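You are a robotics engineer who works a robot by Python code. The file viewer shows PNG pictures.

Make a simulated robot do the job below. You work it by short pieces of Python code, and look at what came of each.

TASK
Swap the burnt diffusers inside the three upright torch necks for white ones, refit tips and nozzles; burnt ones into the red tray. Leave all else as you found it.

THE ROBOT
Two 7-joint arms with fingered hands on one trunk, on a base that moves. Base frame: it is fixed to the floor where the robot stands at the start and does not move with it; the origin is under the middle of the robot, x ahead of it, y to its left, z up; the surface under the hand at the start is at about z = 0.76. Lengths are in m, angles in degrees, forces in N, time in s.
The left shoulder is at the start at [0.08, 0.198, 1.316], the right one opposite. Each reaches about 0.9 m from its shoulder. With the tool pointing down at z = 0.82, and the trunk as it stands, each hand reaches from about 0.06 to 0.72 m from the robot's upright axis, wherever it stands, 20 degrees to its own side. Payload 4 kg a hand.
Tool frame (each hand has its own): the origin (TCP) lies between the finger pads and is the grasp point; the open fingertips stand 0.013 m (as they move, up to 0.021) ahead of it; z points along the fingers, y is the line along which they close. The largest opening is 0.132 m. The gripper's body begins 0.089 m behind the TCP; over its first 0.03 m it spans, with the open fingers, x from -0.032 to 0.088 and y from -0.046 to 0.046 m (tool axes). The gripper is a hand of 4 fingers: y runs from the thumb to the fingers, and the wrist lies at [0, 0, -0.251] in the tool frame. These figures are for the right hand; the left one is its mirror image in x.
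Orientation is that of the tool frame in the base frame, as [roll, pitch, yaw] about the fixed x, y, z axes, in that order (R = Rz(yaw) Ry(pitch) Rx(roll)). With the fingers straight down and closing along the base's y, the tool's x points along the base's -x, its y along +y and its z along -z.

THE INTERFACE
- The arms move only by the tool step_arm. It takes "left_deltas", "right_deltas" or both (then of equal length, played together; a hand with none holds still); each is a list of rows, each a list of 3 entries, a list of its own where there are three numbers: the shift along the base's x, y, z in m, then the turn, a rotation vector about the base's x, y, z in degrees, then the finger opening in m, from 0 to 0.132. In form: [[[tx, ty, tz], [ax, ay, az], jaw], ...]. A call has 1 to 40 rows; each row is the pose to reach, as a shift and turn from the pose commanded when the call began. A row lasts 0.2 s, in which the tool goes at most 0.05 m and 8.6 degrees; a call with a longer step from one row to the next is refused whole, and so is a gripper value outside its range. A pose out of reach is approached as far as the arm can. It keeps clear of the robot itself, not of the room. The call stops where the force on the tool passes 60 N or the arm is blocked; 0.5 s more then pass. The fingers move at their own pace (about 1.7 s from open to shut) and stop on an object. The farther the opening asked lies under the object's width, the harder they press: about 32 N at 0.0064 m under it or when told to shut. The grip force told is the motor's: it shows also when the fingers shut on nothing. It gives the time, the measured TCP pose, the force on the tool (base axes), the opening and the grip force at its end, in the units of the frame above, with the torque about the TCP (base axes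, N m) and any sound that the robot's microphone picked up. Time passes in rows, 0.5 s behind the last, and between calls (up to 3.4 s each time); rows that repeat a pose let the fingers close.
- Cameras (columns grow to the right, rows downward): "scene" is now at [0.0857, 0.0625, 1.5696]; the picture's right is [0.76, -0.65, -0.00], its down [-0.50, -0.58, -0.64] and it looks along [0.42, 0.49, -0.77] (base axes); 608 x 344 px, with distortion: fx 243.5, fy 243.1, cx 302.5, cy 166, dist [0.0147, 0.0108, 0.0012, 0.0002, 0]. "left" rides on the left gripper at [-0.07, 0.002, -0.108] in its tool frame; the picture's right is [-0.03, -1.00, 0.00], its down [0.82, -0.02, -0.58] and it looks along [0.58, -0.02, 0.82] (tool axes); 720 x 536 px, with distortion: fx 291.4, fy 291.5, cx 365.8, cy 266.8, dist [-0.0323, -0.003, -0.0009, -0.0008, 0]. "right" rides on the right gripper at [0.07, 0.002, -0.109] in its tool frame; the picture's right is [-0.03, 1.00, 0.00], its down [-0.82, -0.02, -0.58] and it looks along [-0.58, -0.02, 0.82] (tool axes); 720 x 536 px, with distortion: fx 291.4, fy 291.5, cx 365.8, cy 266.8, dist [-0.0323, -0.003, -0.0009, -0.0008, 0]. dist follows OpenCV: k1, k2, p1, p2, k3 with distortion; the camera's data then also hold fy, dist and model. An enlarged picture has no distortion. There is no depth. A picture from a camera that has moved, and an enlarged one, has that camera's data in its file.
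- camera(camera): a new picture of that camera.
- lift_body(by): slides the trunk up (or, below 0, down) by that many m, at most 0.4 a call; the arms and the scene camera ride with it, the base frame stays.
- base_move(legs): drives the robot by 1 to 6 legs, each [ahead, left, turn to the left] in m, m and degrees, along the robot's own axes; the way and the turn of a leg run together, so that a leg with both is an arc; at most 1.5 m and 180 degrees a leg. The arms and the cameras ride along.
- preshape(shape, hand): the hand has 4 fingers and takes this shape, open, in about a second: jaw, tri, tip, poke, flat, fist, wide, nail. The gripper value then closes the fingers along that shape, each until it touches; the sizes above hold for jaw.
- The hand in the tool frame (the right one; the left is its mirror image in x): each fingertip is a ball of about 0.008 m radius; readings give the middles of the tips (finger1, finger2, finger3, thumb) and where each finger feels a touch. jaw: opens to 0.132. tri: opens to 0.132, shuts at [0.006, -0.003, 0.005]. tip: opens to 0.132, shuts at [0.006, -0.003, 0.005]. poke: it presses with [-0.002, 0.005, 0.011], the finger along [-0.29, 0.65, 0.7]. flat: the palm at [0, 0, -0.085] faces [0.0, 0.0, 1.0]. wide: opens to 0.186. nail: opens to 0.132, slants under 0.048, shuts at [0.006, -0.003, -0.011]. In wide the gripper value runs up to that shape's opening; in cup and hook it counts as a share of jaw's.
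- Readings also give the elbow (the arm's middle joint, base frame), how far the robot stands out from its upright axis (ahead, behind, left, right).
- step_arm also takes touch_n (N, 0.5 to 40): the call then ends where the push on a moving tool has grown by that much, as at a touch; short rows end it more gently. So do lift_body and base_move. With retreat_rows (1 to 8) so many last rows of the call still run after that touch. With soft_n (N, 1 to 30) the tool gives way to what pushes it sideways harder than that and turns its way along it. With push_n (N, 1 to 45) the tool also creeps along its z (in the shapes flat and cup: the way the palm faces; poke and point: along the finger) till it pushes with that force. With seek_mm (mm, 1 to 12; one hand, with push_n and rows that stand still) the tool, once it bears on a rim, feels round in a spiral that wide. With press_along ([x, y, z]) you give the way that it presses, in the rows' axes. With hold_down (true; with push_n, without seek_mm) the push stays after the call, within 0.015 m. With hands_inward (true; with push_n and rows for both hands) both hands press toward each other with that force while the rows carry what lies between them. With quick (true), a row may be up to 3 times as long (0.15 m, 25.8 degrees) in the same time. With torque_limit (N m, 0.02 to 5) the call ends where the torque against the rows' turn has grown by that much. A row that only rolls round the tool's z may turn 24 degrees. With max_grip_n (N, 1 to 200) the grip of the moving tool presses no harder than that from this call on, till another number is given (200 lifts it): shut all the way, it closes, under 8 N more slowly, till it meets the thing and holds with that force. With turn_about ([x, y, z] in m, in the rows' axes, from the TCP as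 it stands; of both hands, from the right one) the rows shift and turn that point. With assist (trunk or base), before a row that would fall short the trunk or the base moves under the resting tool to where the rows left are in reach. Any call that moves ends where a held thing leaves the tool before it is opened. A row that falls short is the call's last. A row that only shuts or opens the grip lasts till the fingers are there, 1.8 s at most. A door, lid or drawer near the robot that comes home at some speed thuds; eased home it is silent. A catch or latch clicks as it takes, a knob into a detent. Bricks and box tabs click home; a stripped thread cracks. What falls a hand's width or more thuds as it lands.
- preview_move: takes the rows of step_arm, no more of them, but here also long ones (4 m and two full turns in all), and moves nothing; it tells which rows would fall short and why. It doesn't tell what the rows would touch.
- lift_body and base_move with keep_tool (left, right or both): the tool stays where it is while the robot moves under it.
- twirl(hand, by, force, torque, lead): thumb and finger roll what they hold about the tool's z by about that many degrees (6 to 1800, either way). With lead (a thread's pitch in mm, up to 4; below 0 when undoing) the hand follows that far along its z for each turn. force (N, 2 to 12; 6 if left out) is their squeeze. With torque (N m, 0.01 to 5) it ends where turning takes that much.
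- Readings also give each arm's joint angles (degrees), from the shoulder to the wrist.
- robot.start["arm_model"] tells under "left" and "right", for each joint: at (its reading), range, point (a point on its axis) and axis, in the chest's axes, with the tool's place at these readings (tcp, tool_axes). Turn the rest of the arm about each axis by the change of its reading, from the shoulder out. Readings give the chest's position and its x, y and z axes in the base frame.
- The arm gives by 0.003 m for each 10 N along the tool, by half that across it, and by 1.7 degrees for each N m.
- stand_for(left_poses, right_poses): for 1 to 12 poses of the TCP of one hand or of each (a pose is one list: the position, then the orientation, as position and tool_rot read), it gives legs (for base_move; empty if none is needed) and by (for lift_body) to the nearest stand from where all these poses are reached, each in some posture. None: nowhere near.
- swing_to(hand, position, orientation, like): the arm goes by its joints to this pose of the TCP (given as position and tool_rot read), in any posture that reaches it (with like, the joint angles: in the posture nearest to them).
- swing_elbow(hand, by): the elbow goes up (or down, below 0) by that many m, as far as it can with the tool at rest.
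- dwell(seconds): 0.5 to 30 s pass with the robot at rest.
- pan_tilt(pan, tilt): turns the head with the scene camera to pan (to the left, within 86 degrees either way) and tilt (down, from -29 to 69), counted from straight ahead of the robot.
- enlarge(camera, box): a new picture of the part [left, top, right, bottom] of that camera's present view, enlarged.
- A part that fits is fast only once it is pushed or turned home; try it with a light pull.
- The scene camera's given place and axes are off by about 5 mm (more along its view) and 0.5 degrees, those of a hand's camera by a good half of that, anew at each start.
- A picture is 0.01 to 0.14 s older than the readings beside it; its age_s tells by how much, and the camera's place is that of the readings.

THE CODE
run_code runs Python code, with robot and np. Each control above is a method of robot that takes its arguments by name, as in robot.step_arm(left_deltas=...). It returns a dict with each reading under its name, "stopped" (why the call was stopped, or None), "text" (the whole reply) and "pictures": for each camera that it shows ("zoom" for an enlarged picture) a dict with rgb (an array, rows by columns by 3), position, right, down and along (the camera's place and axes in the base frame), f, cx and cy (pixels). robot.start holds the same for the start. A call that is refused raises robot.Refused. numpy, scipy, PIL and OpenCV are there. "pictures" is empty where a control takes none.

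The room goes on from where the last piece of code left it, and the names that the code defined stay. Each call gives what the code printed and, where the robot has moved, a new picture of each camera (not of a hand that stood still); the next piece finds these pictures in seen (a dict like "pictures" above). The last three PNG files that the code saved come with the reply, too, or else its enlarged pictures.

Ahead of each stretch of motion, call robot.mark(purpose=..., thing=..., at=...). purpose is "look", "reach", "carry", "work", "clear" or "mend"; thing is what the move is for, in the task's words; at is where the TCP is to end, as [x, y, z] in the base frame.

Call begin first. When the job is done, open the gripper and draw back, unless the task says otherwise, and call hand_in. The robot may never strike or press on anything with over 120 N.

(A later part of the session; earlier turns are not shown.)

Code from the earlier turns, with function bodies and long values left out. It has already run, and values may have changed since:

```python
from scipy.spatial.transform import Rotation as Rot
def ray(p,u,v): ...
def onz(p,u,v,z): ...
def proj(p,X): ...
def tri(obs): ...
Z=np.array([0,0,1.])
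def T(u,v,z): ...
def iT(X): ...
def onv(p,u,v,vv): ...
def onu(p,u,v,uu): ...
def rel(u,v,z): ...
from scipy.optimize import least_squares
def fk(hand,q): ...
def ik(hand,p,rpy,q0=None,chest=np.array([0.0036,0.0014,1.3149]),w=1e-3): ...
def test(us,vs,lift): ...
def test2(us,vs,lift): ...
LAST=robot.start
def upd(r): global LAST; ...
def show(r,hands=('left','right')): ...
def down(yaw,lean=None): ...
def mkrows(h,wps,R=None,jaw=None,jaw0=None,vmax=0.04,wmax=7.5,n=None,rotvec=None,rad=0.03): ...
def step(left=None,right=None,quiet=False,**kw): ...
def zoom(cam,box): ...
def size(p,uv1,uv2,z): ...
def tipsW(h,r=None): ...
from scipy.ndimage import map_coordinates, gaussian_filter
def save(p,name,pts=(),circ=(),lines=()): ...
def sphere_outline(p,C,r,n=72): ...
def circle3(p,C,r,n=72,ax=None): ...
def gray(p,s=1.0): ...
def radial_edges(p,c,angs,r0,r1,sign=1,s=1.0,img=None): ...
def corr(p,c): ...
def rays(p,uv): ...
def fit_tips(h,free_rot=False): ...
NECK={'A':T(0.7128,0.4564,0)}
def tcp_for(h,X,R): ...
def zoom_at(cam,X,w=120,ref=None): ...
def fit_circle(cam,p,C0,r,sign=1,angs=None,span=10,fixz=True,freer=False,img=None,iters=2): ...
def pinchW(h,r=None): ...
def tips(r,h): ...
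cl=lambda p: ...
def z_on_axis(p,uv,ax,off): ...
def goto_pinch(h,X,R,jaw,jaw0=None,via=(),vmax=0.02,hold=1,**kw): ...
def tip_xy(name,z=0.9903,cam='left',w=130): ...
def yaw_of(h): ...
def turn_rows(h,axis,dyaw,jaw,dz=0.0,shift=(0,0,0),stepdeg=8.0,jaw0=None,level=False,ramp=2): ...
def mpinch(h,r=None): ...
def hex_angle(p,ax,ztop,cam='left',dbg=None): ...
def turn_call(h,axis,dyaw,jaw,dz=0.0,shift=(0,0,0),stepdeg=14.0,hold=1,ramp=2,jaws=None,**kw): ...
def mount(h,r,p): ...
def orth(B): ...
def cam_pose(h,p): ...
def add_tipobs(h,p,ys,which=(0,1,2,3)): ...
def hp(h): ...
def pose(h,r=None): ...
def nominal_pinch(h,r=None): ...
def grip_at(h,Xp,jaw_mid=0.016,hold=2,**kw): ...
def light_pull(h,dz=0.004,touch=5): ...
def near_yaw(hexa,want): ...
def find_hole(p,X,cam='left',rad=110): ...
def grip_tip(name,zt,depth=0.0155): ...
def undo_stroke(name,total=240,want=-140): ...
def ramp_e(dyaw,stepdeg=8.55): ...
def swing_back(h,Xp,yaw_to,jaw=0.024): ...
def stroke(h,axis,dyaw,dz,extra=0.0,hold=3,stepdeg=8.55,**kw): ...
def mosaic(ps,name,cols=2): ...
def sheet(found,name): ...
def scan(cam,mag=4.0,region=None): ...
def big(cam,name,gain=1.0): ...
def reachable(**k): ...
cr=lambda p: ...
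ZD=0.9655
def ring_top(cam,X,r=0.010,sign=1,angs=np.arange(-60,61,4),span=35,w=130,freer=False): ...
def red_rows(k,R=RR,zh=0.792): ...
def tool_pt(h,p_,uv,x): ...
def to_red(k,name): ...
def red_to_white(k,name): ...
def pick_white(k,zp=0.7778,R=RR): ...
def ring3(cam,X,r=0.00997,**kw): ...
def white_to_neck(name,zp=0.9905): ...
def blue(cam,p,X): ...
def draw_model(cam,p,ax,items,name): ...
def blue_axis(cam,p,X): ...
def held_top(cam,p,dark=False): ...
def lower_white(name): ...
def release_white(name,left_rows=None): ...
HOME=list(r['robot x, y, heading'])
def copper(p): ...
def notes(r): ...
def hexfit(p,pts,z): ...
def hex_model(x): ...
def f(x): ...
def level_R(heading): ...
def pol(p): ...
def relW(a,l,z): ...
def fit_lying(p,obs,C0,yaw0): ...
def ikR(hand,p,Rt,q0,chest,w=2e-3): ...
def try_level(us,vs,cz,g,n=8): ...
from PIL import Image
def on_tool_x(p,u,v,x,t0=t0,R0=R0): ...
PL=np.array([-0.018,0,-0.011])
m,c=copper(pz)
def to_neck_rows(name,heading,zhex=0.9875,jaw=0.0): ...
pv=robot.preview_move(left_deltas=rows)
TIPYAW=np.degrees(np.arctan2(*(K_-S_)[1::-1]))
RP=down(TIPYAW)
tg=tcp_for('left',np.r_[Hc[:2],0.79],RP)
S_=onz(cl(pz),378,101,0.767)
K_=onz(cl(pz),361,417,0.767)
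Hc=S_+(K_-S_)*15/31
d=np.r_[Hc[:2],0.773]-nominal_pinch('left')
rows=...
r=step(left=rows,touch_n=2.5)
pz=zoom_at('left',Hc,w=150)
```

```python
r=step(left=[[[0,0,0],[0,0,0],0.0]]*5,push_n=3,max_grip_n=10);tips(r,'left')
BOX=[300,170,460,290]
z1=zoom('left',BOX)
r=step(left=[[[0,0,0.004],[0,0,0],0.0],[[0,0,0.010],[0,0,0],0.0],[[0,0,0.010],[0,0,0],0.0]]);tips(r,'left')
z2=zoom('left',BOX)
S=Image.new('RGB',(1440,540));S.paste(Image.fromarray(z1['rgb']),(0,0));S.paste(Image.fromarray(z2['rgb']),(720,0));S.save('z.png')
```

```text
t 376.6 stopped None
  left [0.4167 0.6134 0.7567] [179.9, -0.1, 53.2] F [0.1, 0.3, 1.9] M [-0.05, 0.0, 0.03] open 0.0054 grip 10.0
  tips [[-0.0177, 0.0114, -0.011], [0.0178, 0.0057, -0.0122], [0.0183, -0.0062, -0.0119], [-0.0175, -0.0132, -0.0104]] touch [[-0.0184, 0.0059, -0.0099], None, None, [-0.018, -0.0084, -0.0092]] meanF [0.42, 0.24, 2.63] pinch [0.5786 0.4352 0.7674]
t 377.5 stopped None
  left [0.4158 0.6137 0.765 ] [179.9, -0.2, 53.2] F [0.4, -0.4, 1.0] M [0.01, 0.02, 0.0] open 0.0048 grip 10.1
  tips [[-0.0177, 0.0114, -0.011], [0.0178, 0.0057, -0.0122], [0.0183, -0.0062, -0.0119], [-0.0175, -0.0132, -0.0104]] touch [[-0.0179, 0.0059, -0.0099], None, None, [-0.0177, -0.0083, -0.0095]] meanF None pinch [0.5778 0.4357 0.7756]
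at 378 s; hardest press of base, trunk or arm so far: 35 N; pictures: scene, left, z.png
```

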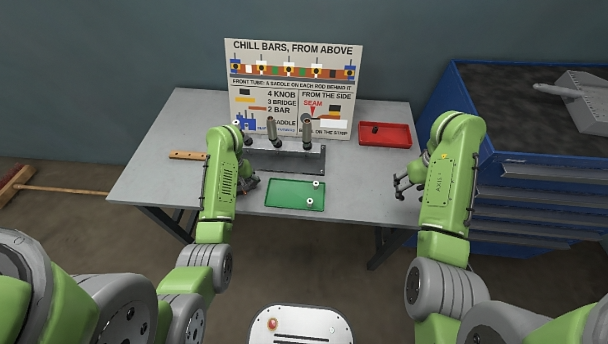

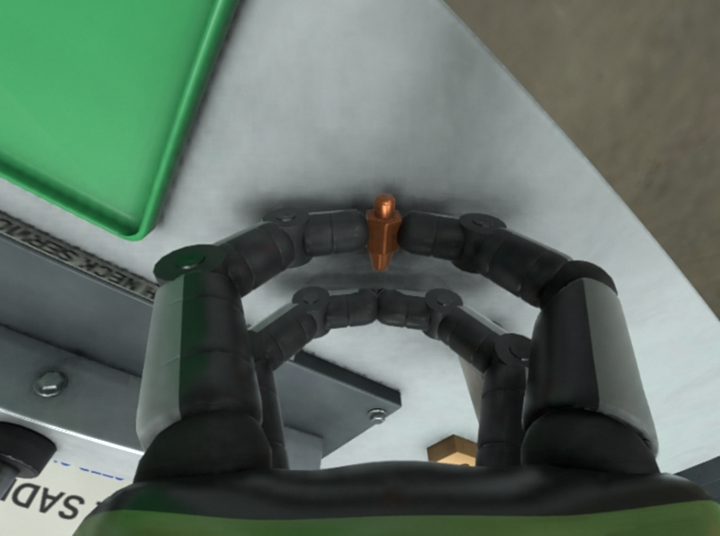

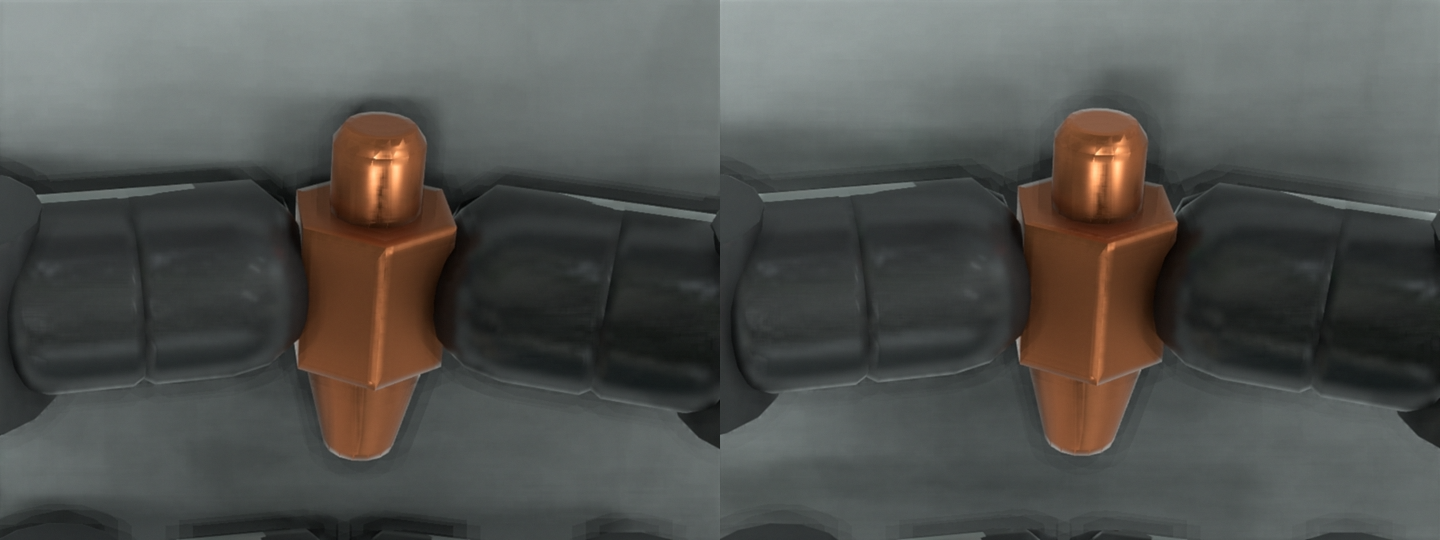

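```python
z3=zoom('left',BOX)
def cst(z):
    m,c=copper(z);return np.round(c,1),m.sum()
print([cst(z) for z in (z1,z2,z3)])
S=Image.new('RGB',(1440,540));S.paste(Image.fromarray(z2['rgb']),(0,0));S.paste(Image.fromarray(z3['rgb']),(720,0));S.save('z.png')
```

```text
[(array([371.1, 281. ]), np.int64(38183)), (array([372.2, 276.7]), np.int64(37553)), (array([372.2, 276.7]), np.int64(37524))]
at 378 s; hardest press of base, trunk or arm so far: 35 N; pictures: z.png
```

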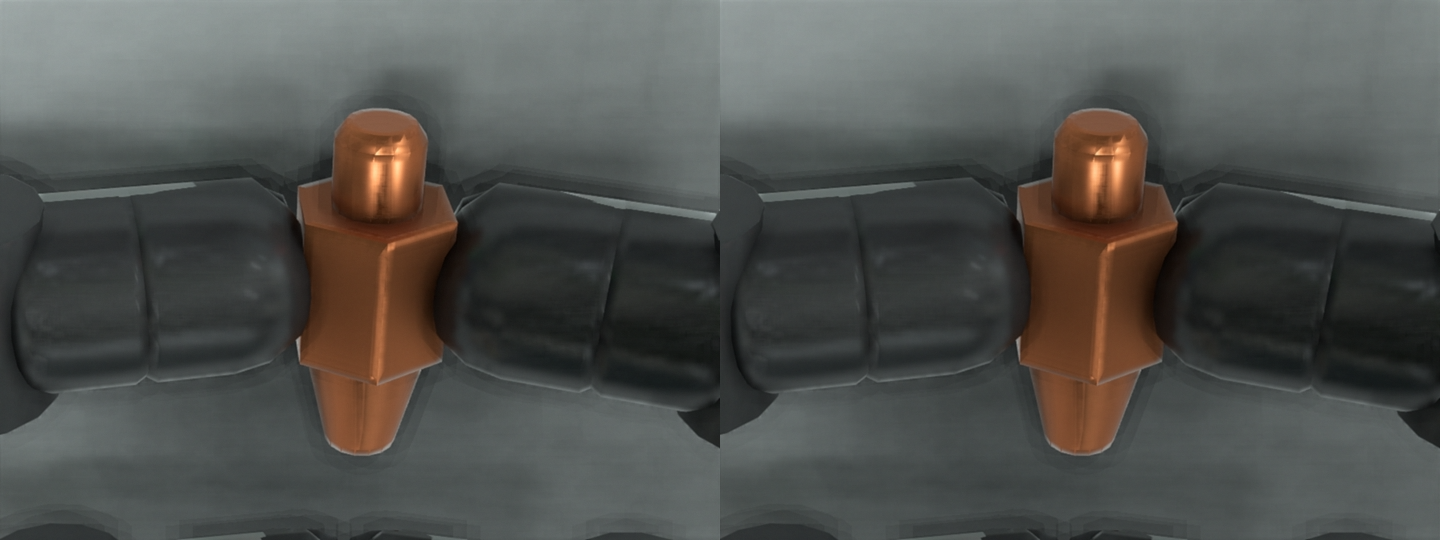

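```python
r=upd(robot.dwell(seconds=2));tips(r,'left')
z4=zoom('left',BOX);print([cst(z) for z in (z2,z4)])
S=Image.new('RGB',(1440,540));S.paste(Image.fromarray(z2['rgb']),(0,0));S.paste(Image.fromarray(z4['rgb']),(720,0));S.save('z.png')
```

```text
tips [[-0.0177, 0.0114, -0.011], [0.0178, 0.0057, -0.0122], [0.0183, -0.0062, -0.0119], [-0.0175, -0.0132, -0.0104]] touch [[-0.0178, 0.0054, -0.0099], None, None, [-0.0176, -0.0076, -0.0094]] meanF [-0.1, 0.03, -0.24] pinch [0.578  0.4357 0.7755]
[(array([372.2, 276.7]), np.int64(37553)), (array([372.2, 277.1]), np.int64(37451))]
at 380 s; hardest press of base, trunk or arm so far: 35 N; pictures: scene, z.png
```

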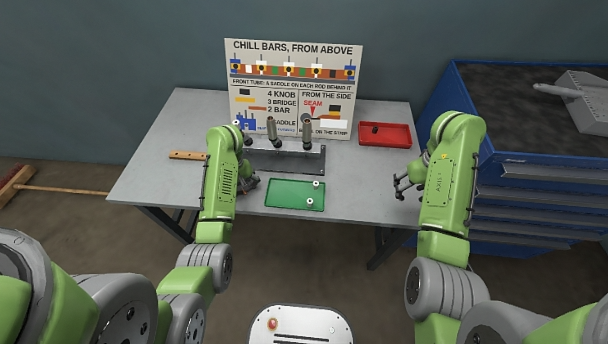

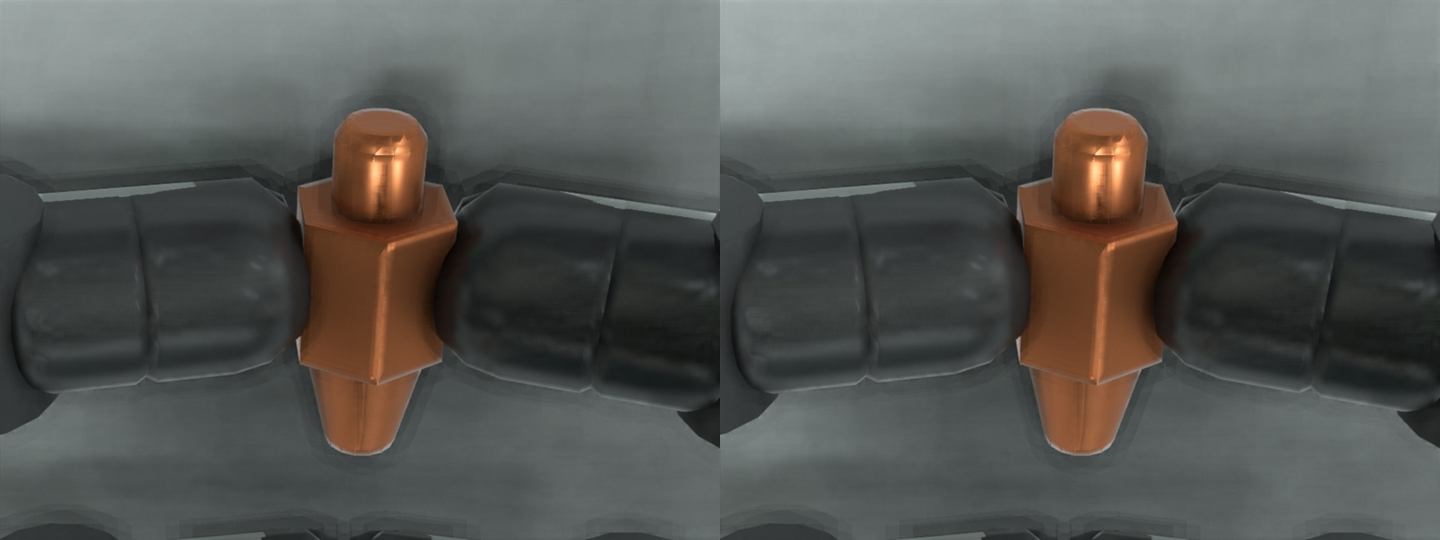

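```python
q=cl(z4);t0,R0=cam_pose('left',robot.camera(camera='left')['pictures']['left'])
def fit_held(q,obs,t0,R0,x0):
    def model(x):
        C=x[:3];Rt=Rot.from_euler('zy',[x[3],x[4]])   # axis along +x (stud -> cone)
        def m(k,e):
            if k=='stud': loc=[-0.0137,0,0]
            else:
                a=x[5]+k*np.pi/3;loc=[e*x[6]/2,x[7]*np.sin(a),-x[7]*np.cos(a)]
            return t0+R0.apply(C+Rt.apply(loc))
        return m
    def f(x):
        m=model(x);return np.concatenate([proj(q,m(k,e))[0]-[u,v] for k,e,u,v in obs]+[[(x[6]-0.0135)*2000,(x[7]-0.00693)*30000]])
    s=least_squares(f,x0,x_scale=[1e-3]*3+[0.05]*3+[1e-3]*2);return s
obs=[(0,-1,385,243),(0,1,376,385),(1,-1,300,222),(1,1,299,366),(-1,-1,456,226),(-1,1,441,366),(2,-1,298,186),(-2,-1,442,184),('stud',0,380,124)]
s=fit_held(q,obs,t0,R0,np.array([-0.018,-0.001,-0.009,0,0,0,0.0135,0.00693]))
print(s.x[:3],np.degrees(s.x[3:6]),s.x[6:],np.round(s.fun,1))
```

```text
[-0.0173 -0.0013 -0.0087] [-0.2724 -0.4891 -2.9306] [0.0133 0.007 ] [-1.1  0.9 -1.8  2.8  3.2  1.8  0.4 -0.2 -1.1 -2.9 -0.5 -1.6  0.5 -0.2  0.4  1.4 -0.1 -2.  -0.3  1.6]
at 380 s; hardest press of base, trunk or arm so far: 35 N; pictures: none, as the robot has not moved
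```

```python
PL=np.array([-0.0173,-0.0013,-0.0087])
rows=to_neck_rows('A',53.2,zhex=0.9865)
robot.mark(purpose='carry',thing='tip of the left torch neck',at=tcp_for('left',NECK['A']+[0,0,0.976],level_R(53.2)).tolist())
if reachable(left_deltas=rows):
    r=step(left=rows+rows[-1:]);tips(r,'left');print(r['left_joint angles'])
    zA=zoom('left',[270,70,490,290]);save(zA,'z.png',[proj(cl(zA),NECK['A']+[0,0,ZD])[0],proj(cl(zA),nominal_pinch('left'))[0]])
```

```text
t 383.5 stopped None
  left [0.5337 0.6685 1.0042] [-170.1, -89.7, 42.9] F [0.0, -0.5, -1.5] M [0.01, -0.02, -0.02] open 0.0048 grip 10.0
  tips [[-0.0177, 0.0114, -0.011], [0.0178, 0.0057, -0.0122], [0.0183, -0.0062, -0.0119], [-0.0175, -0.0132, -0.0104]] touch [[-0.0184, 0.0062, -0.0101], None, None, [-0.0173, -0.0082, -0.0104]] meanF None pinch [0.7128 0.4531 0.9867]
[-14.1, -2.2, 12.8, 100.8, 92.6, 60.0, 135.8]
at 384 s; hardest press of base, trunk or arm so far: 35 N; pictures: scene, left, z.png
```

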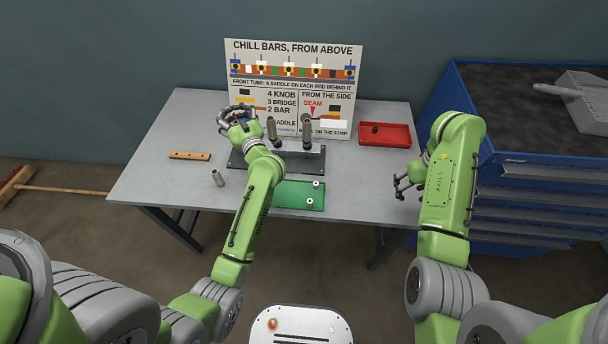

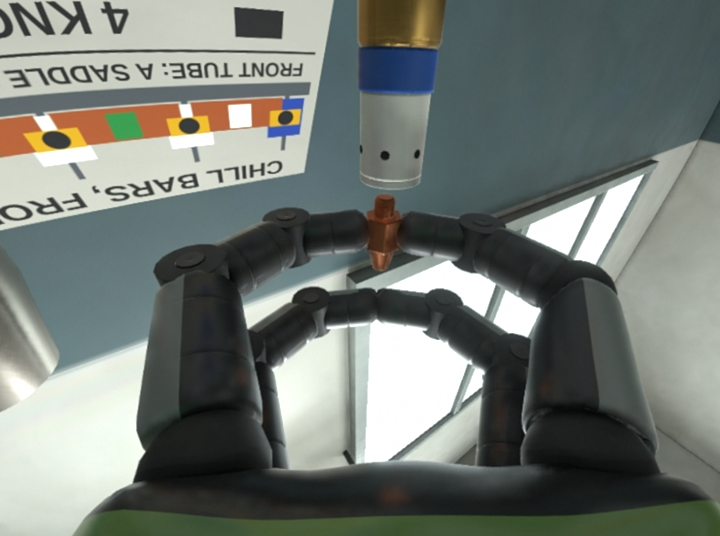

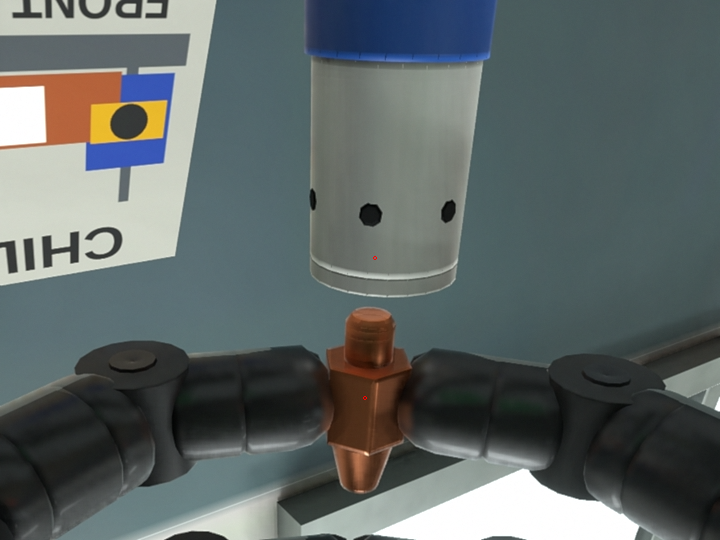

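```python
zD=zoom('left',[310,80,470,200]);zT=zoom('left',[305,165,465,285])
from scipy.ndimage import map_coordinates
def edge_along(z,P,nrm,rng=14):
    im=gaussian_filter(np.asarray(z['rgb']).astype(float),(1,1,0));ts=np.arange(-rng,rng+0.01,0.25)
    pts=P+ts[:,None]*nrm;v=np.stack([map_coordinates(im[...,k],[pts[:,1],pts[:,0]],order=1) for k in range(3)],1)
    g=np.linalg.norm(np.gradient(v,axis=0),axis=1);i=np.argmax(g);return pts[i]
def side_fit(z,q,X0,zs,Rr=None,rng=30):
    """axis of a vertical cylinder from its two outlines"""
    o=q['position'];E=[]
    for zz in zs:
        X=np.r_[X0[:2],zz];dv=X-o;dv[2]=0;dv/=np.linalg.norm(dv);s=np.cross(Z,dv)
        for sg in (-1,1):
            P=proj(q,X+sg*s*(Rr or 0.01))[0];n=P-proj(q,X)[0];n/=np.linalg.norm(n)
            E.append((sg,edge_along(z,P,n,rng)))
    az={-1:[],1:[]}
    for sg,e in E:
        o_,d=ray(q,*e);az[sg].append(np.arctan2(d[1],d[0]))
    print(np.round(np.degrees(az[-1]),2),np.round(np.degrees(az[1]),2))
    a,b=np.median(az[-1]),np.median(az[1]);mid=(a+b)/2;half=abs(a-b)/2
    return mid,half,[e for _,e in E]
qD=cl(zD);mid,half,E=side_fit(zD,qD,NECK['A'],np.linspace(0.945,0.961,8),0.01)
o=qD['position'];dirv=np.array([np.cos(mid),np.sin(mid),0])
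D0=(NECK['A']-o)[:2]@dirv[:2];print('dist by NECK',D0,'R then',D0*np.sin(half),'dist by R=10',0.01/np.sin(half))
print('axis',iT(o+dirv*D0),'cam',iT(o),'pinch',iT(nominal_pinch('left')))
save(zD,'zd.png',E);save(zT,'zt.png')
```

```text
[51.9  51.92 51.95 51.93 51.94 51.95 52.4  51.95] [63.82 63.83 63.85 63.84 63.87 63.86 62.12 63.88]
dist by NECK 0.0981580989876196 R then 0.010172473728521774 dist by R=10 0.0964938338571493
axis [0.7106 0.4566 0.9357] cam [0.6342 0.3949 0.9357] pinch [0.7115 0.4558 0.9874]
at 384 s; hardest press of base, trunk or arm so far: 35 N; pictures: zd.png, zt.png
```

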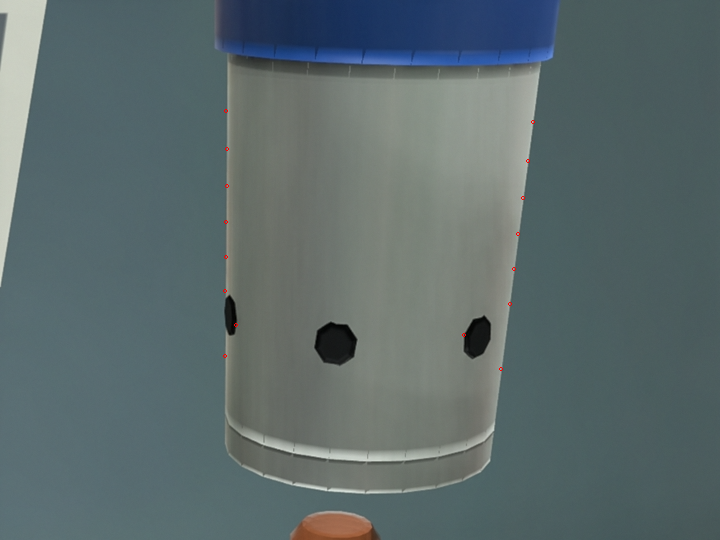

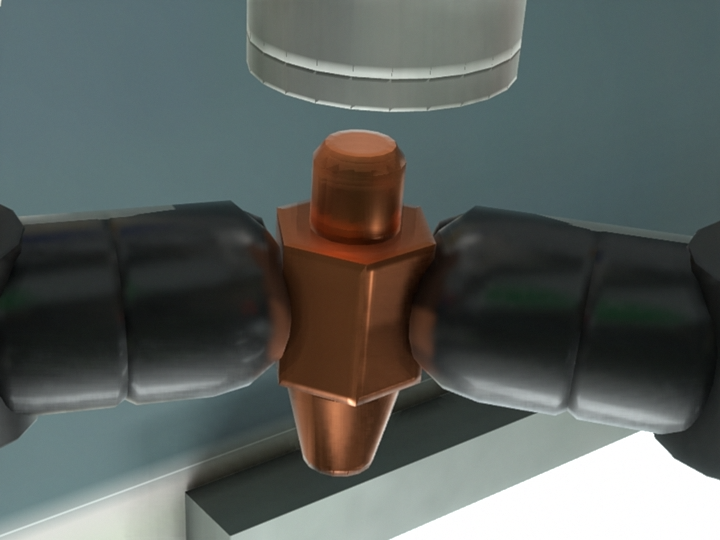

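```python
qT=cl(zT);Dax=0.0973
o_,d=ray(qD,365,492);zrim=o_[2]+d[2]*(Dax-0.0098)/np.hypot(d[0],d[1]);print('diffuser top',zrim)
o_,d=ray(qT,360,143);SE=o_+d*0.0984/np.hypot(d[0],d[1]);print('stud end',iT(SE))
AX=o+dirv*Dax;print('axis',iT(AX))
sh=np.r_[AX[:2]-SE[:2],zrim+0.0015-SE[2]];print('shift',iT(sh)*1000)
r=step(left=[[(sh*t).tolist(),[0,0,0],0.0] for t in (0.4,0.8,1,1)]);tips(r,'left')
zT2=zoom('left',[305,150,465,270]);q2_=cl(zT2)
mid2,half2,E=side_fit(zT2,q2_,AX,np.linspace(0.9605,0.9625,4),0.01)
save(zT2,'zt.png',E)
```

```text
diffuser top 0.9669919776717305
stud end [0.7114 0.4559 0.9737]
axis [0.7099 0.456  0.9357]
shift [-1.5279  0.1514 -5.1755]
t 384.5 stopped None
  left [0.5315 0.6668 0.9974] [-167.1, -89.6, 39.9] F [0.0, -0.2, -1.2] M [0.02, 0.0, -0.01] open 0.0048 grip 9.9
  tips [[-0.0177, 0.0114, -0.011], [0.0178, 0.0057, -0.0122], [0.0183, -0.0062, -0.0119], [-0.0175, -0.0132, -0.0104]] touch [[-0.0179, 0.0065, -0.0106], None, None, [-0.0173, -0.0085, -0.01]] meanF None pinch [0.7101 0.4522 0.9799]
[51.44 51.45 51.49 51.45] [63.14 63.14 63.15 63.15]
at 385 s; hardest press of base, trunk or arm so far: 35 N; pictures: scene, left, zt.png
```

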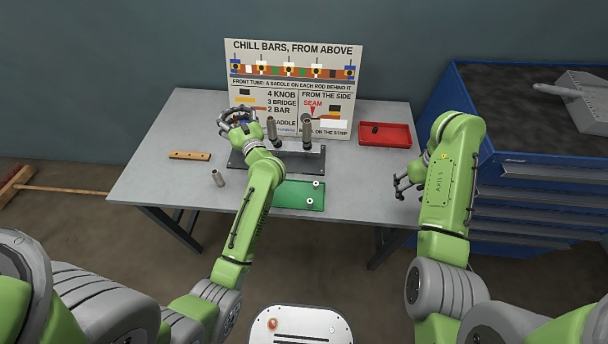

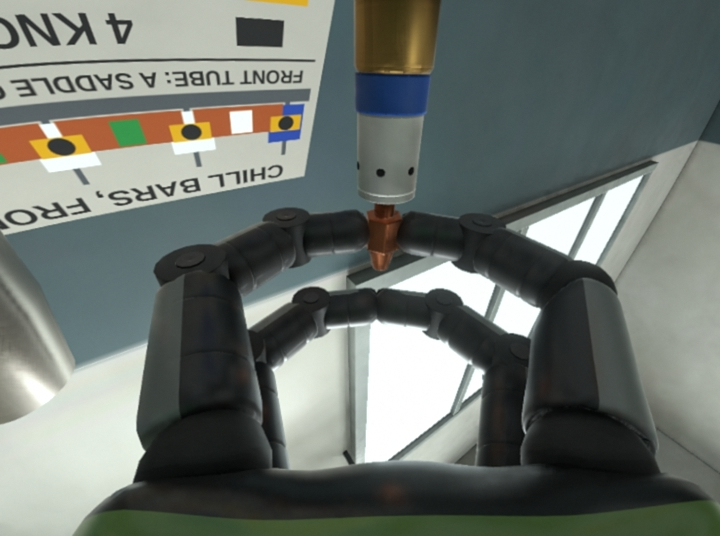

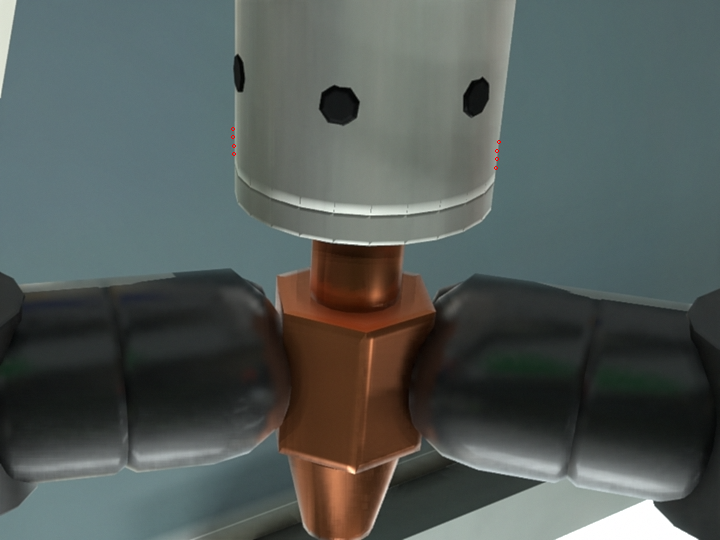

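```python
def rim_tool(z,uv,D):
    q=cl(z);o_,d=ray(q,*uv);return (o_[2]+d[2]*(D-0.0098)/np.hypot(d[0],d[1]))-nominal_pinch('left')[2]
print('rim below hex centre',rim_tool(zT2,(365,244),0.099))
robot.mark(purpose='work',thing='tip of the left torch neck',at=tcp_for('left',NECK['A']+[0,0,0.976],level_R(53.2)).tolist())
r=step(left=[[[0,0,-0.0007*i],[0,0,0],0.0] for i in range(1,11)],touch_n=2);tips(r,'left')
zT3=zoom('left',[305,150,465,270]);save(zT3,'zt.png')
```

```text
rim below hex centre -0.01485085133864772
t 386.0 stopped stopped in row 5 (left hand): the force on the tool changed by as much as was asked; the commanded pose now lies on the row's line, as far along as the tool got
  left [0.5299 0.668  0.9973] [-167.2, -89.7, 39.8] F [0.7, -0.1, 0.8] M [-0.02, 0.0, 0.02] open 0.0048 grip 10.4
  tips [[-0.0177, 0.0114, -0.011], [0.0178, 0.0057, -0.0122], [0.0183, -0.0062, -0.0119], [-0.0175, -0.0132, -0.0104]] touch [[-0.0181, 0.0055, -0.0102], None, None, [-0.018, -0.0079, -0.0104]] meanF None pinch [0.709  0.4539 0.9798]
at 386 s; hardest press of base, trunk or arm so far: 35 N; pictures: scene, zt.png
```

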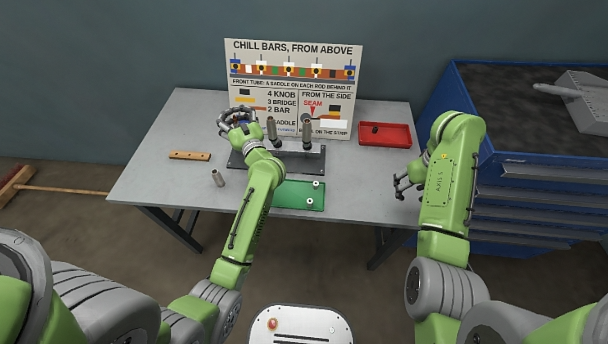

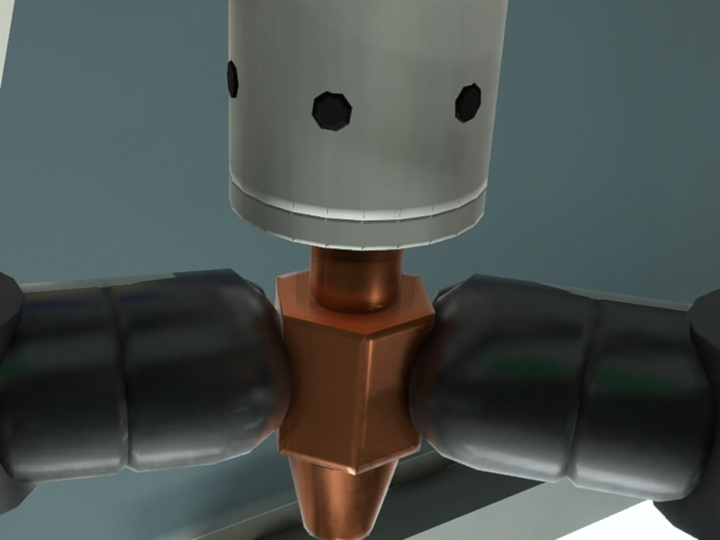

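```python
q3_=cl(zT3)
mid3,half3,E=side_fit(zT3,q3_,AX,np.linspace(0.9605,0.9625,4),0.01)
for q_,m_,h_ in ((qD,mid,half),(q2_,mid2,half2),(q3_,mid3,half3)):
    o_=q_['position'];dv=np.array([np.cos(m_),np.sin(m_),0]);D_=(NECK['A']-o_)[:2]@dv[:2]
    print('D by NECK',round(D_,4),'R',round(D_*np.sin(h_),5),'D(R10)',round(0.01/np.sin(h_),4),'az',round(np.degrees(m_),2),'axis',iT(o_+dv*0.01/np.sin(h_)))
t0,R0=pose('left')
obs=[(0,-1,366,333),(0,1,355,474),(1,-1,279,318),(1,1,280,450),(-1,-1,435,318),(-1,1,420,451),(2,-1,276,275),(-2,-1,420,275)]
s=fit_held(q3_,obs,t0,R0,np.array([-0.018,-0.001,-0.009,0,0,0,0.0135,0.00693]))
print(s.x[:3],np.degrees(s.x[3:6]),s.x[6:],np.round(s.fun,1))
Xh=t0+R0.apply(s.x[:3]);dv=Xh-q3_['position'];print('tip D',np.hypot(dv[0],dv[1]),'az',np.degrees(np.arctan2(dv[1],dv[0])))
# stud width
for yy in (262,275,288):
    a_=edge_along(zT3,np.array([311.,yy]),np.array([1.,0]),5);b_=edge_along(zT3,np.array([402.,yy]),np.array([1.,0]),5)
    azs=[np.degrees(np.arctan2(*ray(q3_,*e)[1][1::-1])) for e in (a_,b_)];print(a_,b_,np.mean(azs),np.sin(np.radians(abs(azs[0]-azs[1])/2))*np.hypot(dv[0],dv[1]))
```

```text
[51.29 51.29 51.29 51.3 ] [61.86 62.89 62.89 62.89]
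D by NECK 0.0982 R 0.01017 D(R10) 0.0965 az 57.89 axis [0.7093 0.4555 0.9357]
D by NECK 0.1006 R 0.01025 D(R10) 0.0982 az 57.3 axis [0.709  0.4546 0.9281]
D by NECK 0.1014 R 0.01025 D(R10) 0.099 az 57.09 axis [0.7087 0.4549 0.9294]
[-0.0185 -0.0012 -0.0104] [-0.1227 -1.1852 -3.7865] [0.0126 0.0069] [-1.8  3.4 -0.8 -0.1  3.1 -2.1 -2.   1.8 -0.1 -3.6  0.3 -1.5  0.1  1.6  1.   0.5 -1.7  0.2]
tip D 0.09666639012206465 az 57.30843399981218
[310.25 262.  ] [400.5 262. ] 57.28188996950014 0.0035576269229104234
[315.75 275.  ] [398.25 275.  ] 57.39897377781773 0.0032713870576138544
[309.25 288.  ] [397.5 288. ] 57.26752957245057 0.0035219831898431705
at 386 s; hardest press of base, trunk or arm so far: 35 N; pictures: none, as the robot has not moved
```

```python
fw=np.array([np.cos(np.radians(57.2)),np.sin(np.radians(57.2)),0]);lf=np.cross(Z,fw)
sh=0.0028*fw-0.0003*lf
r=step(left=[[[0,0,0.0012],[0,0,0],0.0],[(sh*0.6+[0,0,0.0012]).tolist(),[0,0,0],0.0],[(sh+[0,0,0.0012]).tolist(),[0,0,0],0.0]]+[[(sh+[0,0,0.0012-0.0007*i]).tolist(),[0,0,0],0.0] for i in range(1,12)],touch_n=2);tips(r,'left')
zT4=zoom('left',[305,150,465,270]);q4_=cl(zT4)
mid4,half4,E=side_fit(zT4,q4_,AX,np.linspace(0.9605,0.9625,4),0.01);print('D',0.01/np.sin(half4),np.degrees(mid4))
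save(zT4,'zt.png',E)
```

```text
t 388.0 stopped stopped in row 7 (left hand): the force on the tool changed by as much as was asked; the commanded pose now lies on the row's line, as far along as the tool got
  left [0.5326 0.6696 0.996 ] [-165.9, -89.7, 38.7] F [0.2, 1.1, 0.3] M [0.02, 0.0, -0.04] open 0.0048 grip 9.6
  tips [[-0.0177, 0.0114, -0.011], [0.0178, 0.0057, -0.0122], [0.0183, -0.0062, -0.0119], [-0.0175, -0.0132, -0.0104]] touch [[-0.0184, 0.0066, -0.0101], None, None, [-0.0175, -0.0079, -0.0102]] meanF None pinch [0.7121 0.4545 0.9785]
[51.39 51.38 51.33 51.4 ] [63.35 63.37 63.36 63.36]
D 0.09589207172003777 57.37026424027898
at 388 s; hardest press of base, trunk or arm so far: 35 N; pictures: scene, zt.png
```

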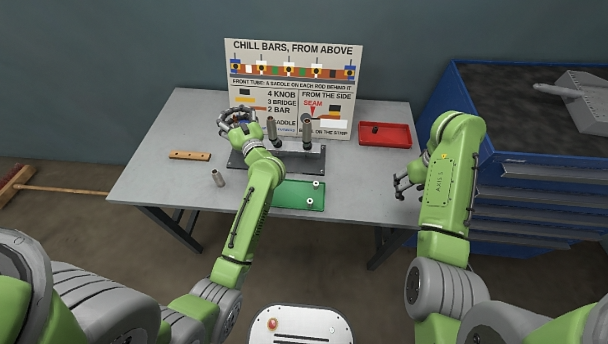

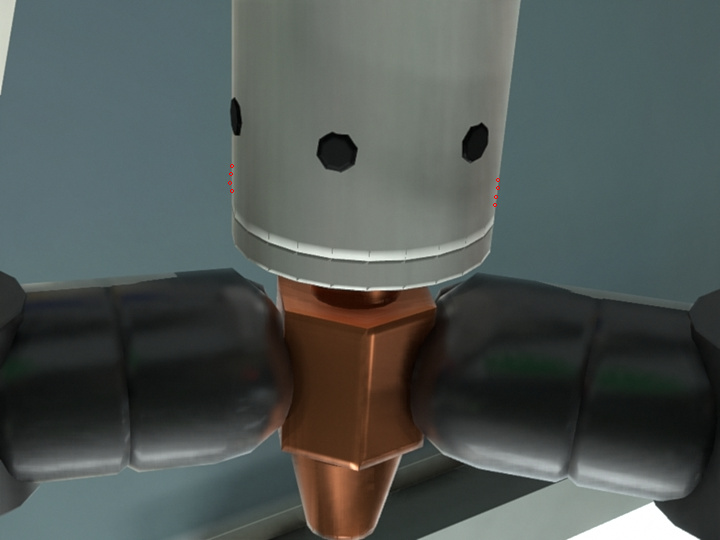

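```python
t0,R0=pose('left')
def rimz(q,uv,D):
    o_,d=ray(q,*uv);return (d[2]*(D-0.0099)/np.hypot(d[0],d[1]))
def vert_z(q,uv,D):
    o_,d=ray(q,*uv);return (d[2]*(D-0.00693)/np.hypot(d[0],d[1]))
for nm,q_,rim,D,v1,v2,Dt in (('3',q3_,(360,249),0.1002,(366,333),(355,474),0.0972),('4',q4_,(362,290),0.0971,(369,329),(359,470),0.0975)):
    zr=rimz(q_,rim,D);a1=vert_z(q_,v1,Dt);a2=vert_z(q_,v2,Dt);print(nm,'rim',zr,'hex bottom',a1,'hex top',a2,'gap',a1-zr)
print(LAST['text'][:1500])
```

```text
3 rim 0.03779737807789087 hex bottom 0.04454485294143667 hex top 0.05733014943663165 gap 0.006747474863545801
4 rim 0.03959733033703355 hex bottom 0.04430798791990305 hex top 0.057069411242323106 gap 0.004710657582869503
time_s: 388.0
left_position: [0.5326, 0.6696, 0.996]
left_tool_rot: [-165.9, -89.7, 38.7]
left_ft_force: [0.2, 1.1, 0.3]
left_ft_torque: [0.02, 0.0, -0.04]
left_opening: 0.0048
left_finger_force: 9.6
left_shape: nail
left_fingertips: [[-0.0177, 0.0114, -0.011], [0.0178, 0.0057, -0.0122], [0.0183, -0.0062, -0.0119], [-0.0175, -0.0132, -0.0104]]
left_touch: [[-0.0184, 0.0066, -0.0101], -, -, [-0.0175, -0.0079, -0.0102]]
left_joint angles: [-13.9, -2.3, 12.1, 100.3, 91.8, 59.3, 137.6]
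left_elbow: [0.083, 0.4431, 0.9297]
right_position: [0.5545, 0.1072, 0.8832]
right_tool_rot: [-180.0, 0.2, -160.3]
right_ft_force: [0.2, 0.2, 0.8]
right_ft_torque: [0.0, 0.02, -0.02]
right_opening: 0.0402
right_finger_force: 0.1
right_shape: jaw
right_fingertips: [[0.0182, 0.0281, 0.005], [-0.018, 0.0283, 0.0047], [-0.018, -0.0285, 0.0047], [0.0171, -0.0279, 0.0054]]
right_joint angles: [12.9, -23.3, 88.8, 44.8, 124.5, 142.2, 20.9]
right_elbow: [0.2557, 0.0726, 1.0613]
left joints allow a turn about the tool's z of: [340.0, -30.0]
trunk travel left (down, up): [-0.664, 0.176]
robot x, y, heading: [0.0133, 0.2257, 19.2]
stands out: [0.654, 0.275, 0.284, 0.353]
chest position: [0.0153, 0.2237, 1.2543]
chest axes: [[0.9446, 0.3282, -0.002], [-0.3282, 0.9446, 0.0001], [0.0019, 0.0006, 1.0]]
head pan, tilt: [4.9, 54.9]
hardest press of base, trunk or arm so far: 35 N
stops so far: 2
stopped in row 7 (left hand): the force on the tool changed by as much as was asked; the commanded pose now lies on the ro
at 388 s; hardest press of base, trunk or arm so far: 35 N; pictures: none, as the robot has not moved
```

```python
PL=np.array([-0.0183,-0.0012,-0.0098])
p0,R0=pose('left');ax=nominal_pinch('left')
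def turn_rows(ax,dyaw,n,p0=p0,shift=np.zeros(3)):
    rows=[]
    for i in range(1,n+1):
        t=i/n;Rz=Rot.from_euler('z',dyaw*t,degrees=True);rows.append([(ax+Rz.apply(p0-ax)-p0+shift*t).tolist(),[0,0,dyaw*t],0.0])
    return rows
for dy in (-30,-45,-60,-90):
    pv=robot.preview_move(left_deltas=turn_rows(ax,dy,int(abs(dy)/5)));print(dy,pv['text'][:400])
print([ (j['range']) for j in robot.start['arm_model']['left']['joints']] if 'joints' in robot.start['arm_model']['left'] else robot.start['arm_model']['left'].keys())
```

```text
-30 every row is in reach
left fingertips at the last pose, as now bent (base frame): [[0.529, 0.651, 0.978], [0.526, 0.655, 1.014], [0.522, 0.666, 1.014], [0.52, 0.673, 0.978]]
-45 left hand would fall short: row 7, 8, 9 (row 7: the arm would meet the robot's body; short by 0.001 m and 4.0 degrees; another posture of the arm reaches the last pose; with assist the robot looks for a place from which the rows are in reach)
left fingertips at the last pose, as now bent (base frame): [[0.526, 0.65, 0.978], [0.524, 0.655, 1.014], [0.523, 0.667, 1.014], [0.523, 0.674, 0.978]]
-60 left hand would fall short: row 7, 8, 9, 10, 11, 12 (row 7: the arm would meet the robot's body; short by 0.001 m and 4.0 degrees; another posture of the arm reaches the last pose; with assist the robot looks for a place from which the rows are in reach)
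left fingertips at the last pose, as now bent (base frame): [[0.523, 0.65, 0.978], [0.522, 0.655, 1.014], [0.524, 0.667, 1.014], [0.526, 0.674, 0
-90 left hand would fall short: row 7, 8, 9, 10, 11, 12, 13, 14, 15, 16, 17, 18 (row 7: the arm would meet the robot's body; short by 0.001 m and 4.0 degrees; another posture of the arm reaches the last pose; with assist the robot looks for a place from which the rows are in reach)
left fingertips at the last pose, as now bent (base frame): [[0.517, 0.653, 0.978], [0.519, 0.658, 1.014], [0.526, 0.667,
dict_keys(['at', 'range', 'point', 'axis', 'slides', 'tcp', 'tool_axes'])
at 388 s; hardest press of base, trunk or arm so far: 35 N; pictures: scene
```

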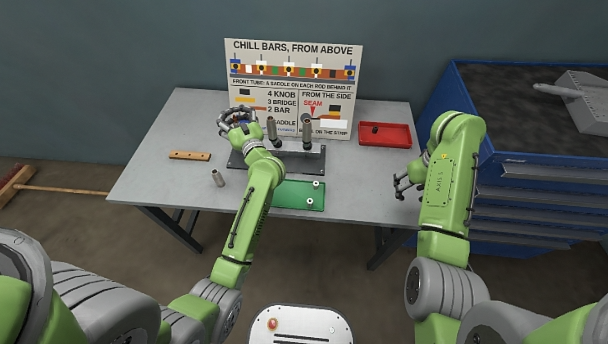

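```python
rows=turn_rows(ax,-24,8,shift=0.0004*fw+[0,0,-0.0004])
r=step(left=rows+rows[-1:]*3,touch_n=7);tips(r,'left')
zT5=zoom('left',[305,150,465,270]);q5_=cl(zT5)
mid5,half5,E=side_fit(zT5,q5_,NECK['A'],np.linspace(0.9605,0.9625,4),0.01,rng=45);print('D',0.01/np.sin(half5),np.degrees(mid5))
save(zT5,'zt.png',E)
```

```text
t 390.3 stopped None
  left [0.5338 0.665  0.9949] [-57.6, -89.9, -93.3] F [-2.3, 0.7, -0.9] M [-0.01, 0.03, 0.01] open 0.0046 grip 10.2
  tips [[-0.0177, 0.0114, -0.011], [0.0178, 0.0057, -0.0122], [0.0183, -0.0062, -0.0119], [-0.0175, -0.0132, -0.0104]] touch [[-0.0179, 0.0042, -0.0099], None, None, [-0.0177, -0.0079, -0.0101]] meanF [-1.79, 0.5, -1.05] pinch [0.7105 0.454  0.9773]
[29.92 27.62 27.63 27.63] [39.59 39.59 39.59 39.61]
D 0.09595567136801973 33.61244428016474
at 390 s; hardest press of base, trunk or arm so far: 35 N; pictures: scene, left, zt.png
```

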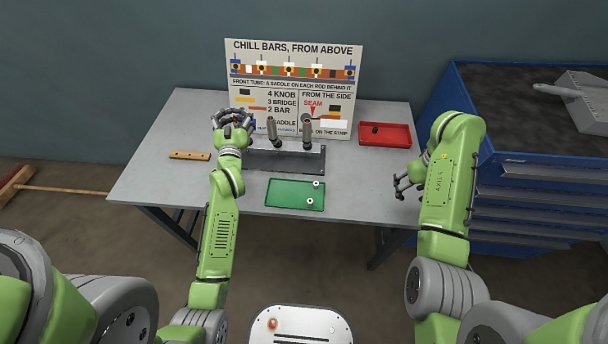

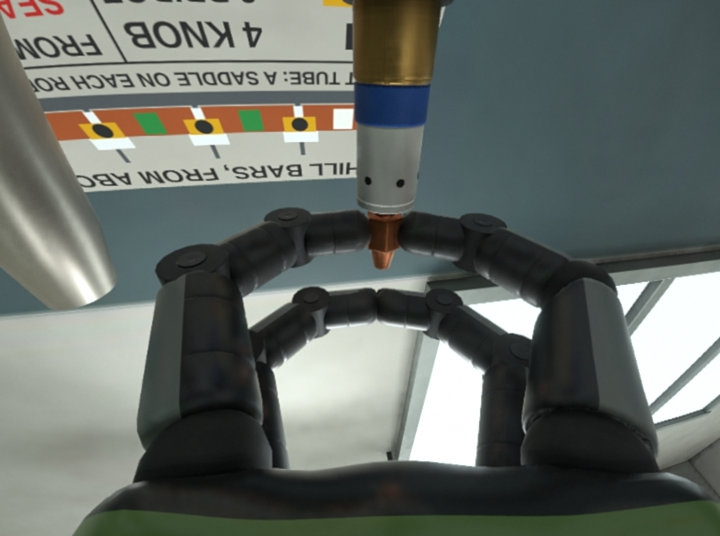

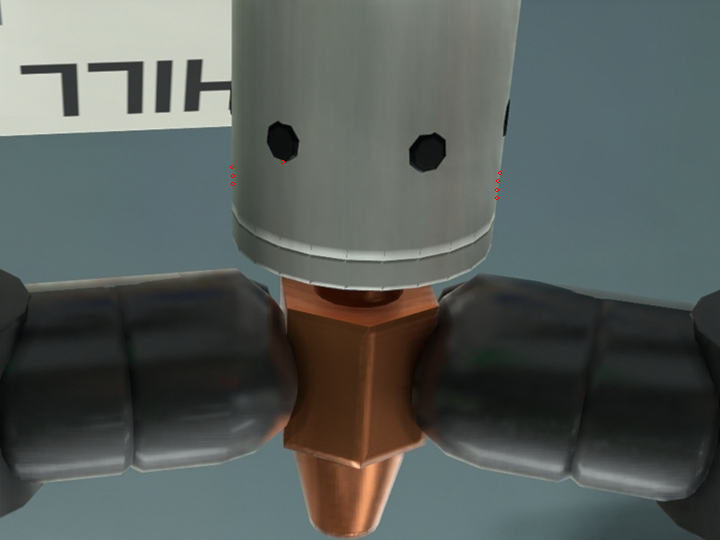

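```python
p0,R0=pose('left');bk=-R0.apply([0,0,1.0]);bk[2]=0
robot.mark(purpose='clear',thing='tip of the left torch neck',at=(p0+bk*0.04).tolist())
r=step(left=[[[0,0,0],[0,0,0],0.03],[[0,0,0],[0,0,0],0.03],[(bk*0.008).tolist(),[0,0,0],0.03],[(bk*0.024).tolist(),[0,0,0],0.03],[(bk*0.04).tolist(),[0,0,0],0.03]]);tips(r,'left')
z=zoom_at('left',NECK['A']+[0,0,0.975],w=130);save(z,'zt.png')
```

```text
t 392.8 stopped None
  left [0.4994 0.6474 0.9964] [-47.9, -89.9, -103.1] F [0.0, 0.0, -0.5] M [-0.01, 0.03, -0.04] open 0.03 grip 0.0
  tips [[-0.0188, 0.0231, -0.0103], [0.0176, 0.0228, -0.0108], [0.0175, -0.0235, -0.0116], [-0.0187, -0.0229, -0.011]] touch None meanF None pinch [0.6725 0.4476 0.9776]
at 393 s; hardest press of base, trunk or arm so far: 35 N; pictures: scene, left, zt.png
```

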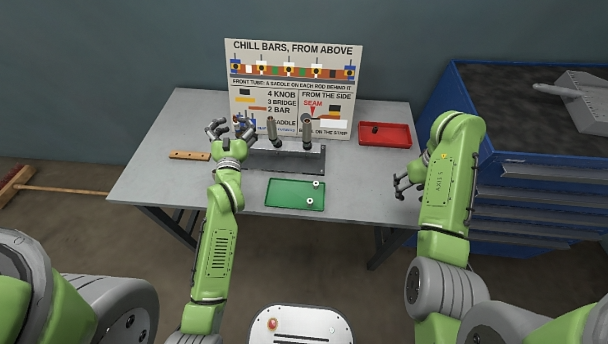

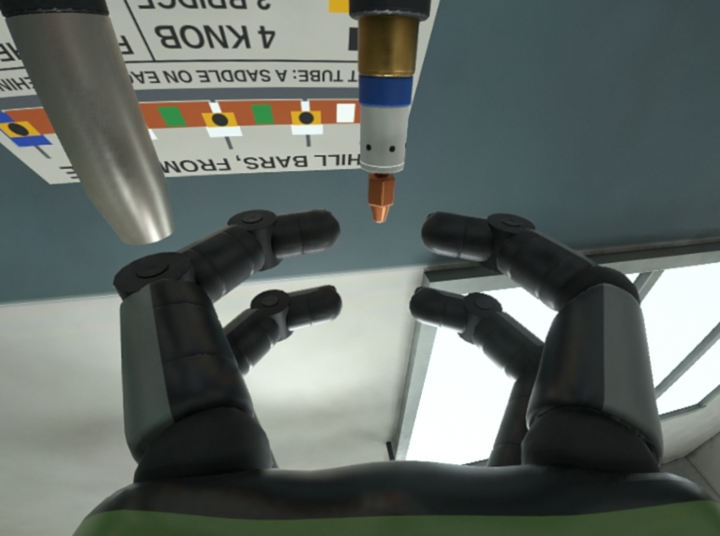

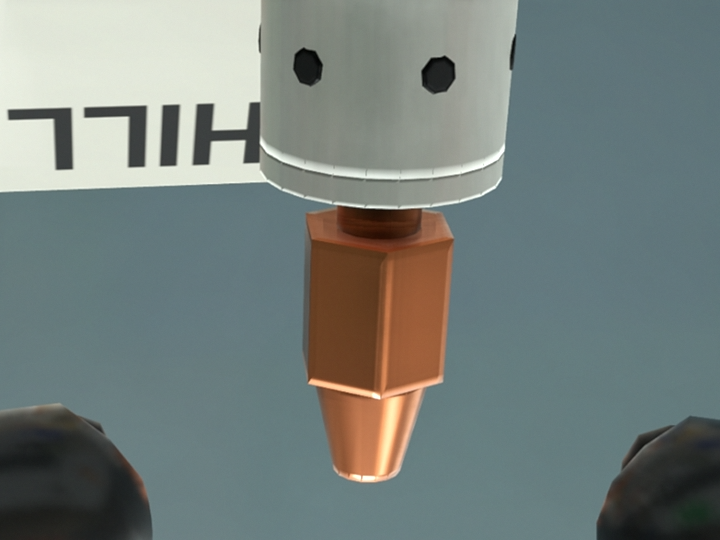

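```python
PL=np.array([-0.018,0,0.005])
Rn=down(140)
X=T(0.560,0.407,0.895)
rows=goto_pinch('left',X,Rn,0.03,vmax=0.02,hold=0,wmax=8.4);print(len(rows))
pv=robot.preview_move(left_deltas=rows);print(pv['text'])
print(HOME)
p0,R0=pose('left')
for rw in rows[::3]:
    Ri=Rot.from_rotvec(np.radians(rw[1]))*R0;P=p0+rw[0]
    print([np.round(iT(P+Ri.apply(v)),3).tolist() for v in ([0.018,0,0],[-0.018,0.065,-0.04],[-0.018,-0.065,-0.04],[-0.09,0,-0.11])])
```

```text
22
every row is in reach
left fingertips at the last pose, as now bent (base frame): [[0.415, 0.585, 0.911], [0.387, 0.608, 0.911], [0.358, 0.573, 0.911], [0.385, 0.55, 0.911]]
[0.1403, 0.3218, 18.8]
[[0.68, 0.45, 1.014], [0.652, 0.378, 0.978], [0.628, 0.506, 0.977], [0.571, 0.429, 0.906]]
[[0.67, 0.45, 1.005], [0.65, 0.371, 0.982], [0.61, 0.494, 0.966], [0.559, 0.402, 0.909]]
[[0.649, 0.45, 0.988], [0.648, 0.366, 0.988], [0.576, 0.467, 0.948], [0.546, 0.353, 0.925]]
[[0.624, 0.45, 0.967], [0.647, 0.372, 0.99], [0.547, 0.436, 0.937], [0.548, 0.317, 0.951]]
[[0.599, 0.448, 0.945], [0.644, 0.389, 0.984], [0.526, 0.408, 0.934], [0.561, 0.303, 0.979]]
[[0.571, 0.445, 0.923], [0.635, 0.413, 0.969], [0.512, 0.386, 0.936], [0.58, 0.312, 1.001]]
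[[0.549, 0.44, 0.906], [0.622, 0.434, 0.948], [0.506, 0.375, 0.939], [0.593, 0.335, 1.01]]
[[0.541, 0.438, 0.9], [0.616, 0.44, 0.94], [0.504, 0.374, 0.94], [0.597, 0.345, 1.01]]
at 393 s; hardest press of base, trunk or arm so far: 35 N; pictures: scene
```

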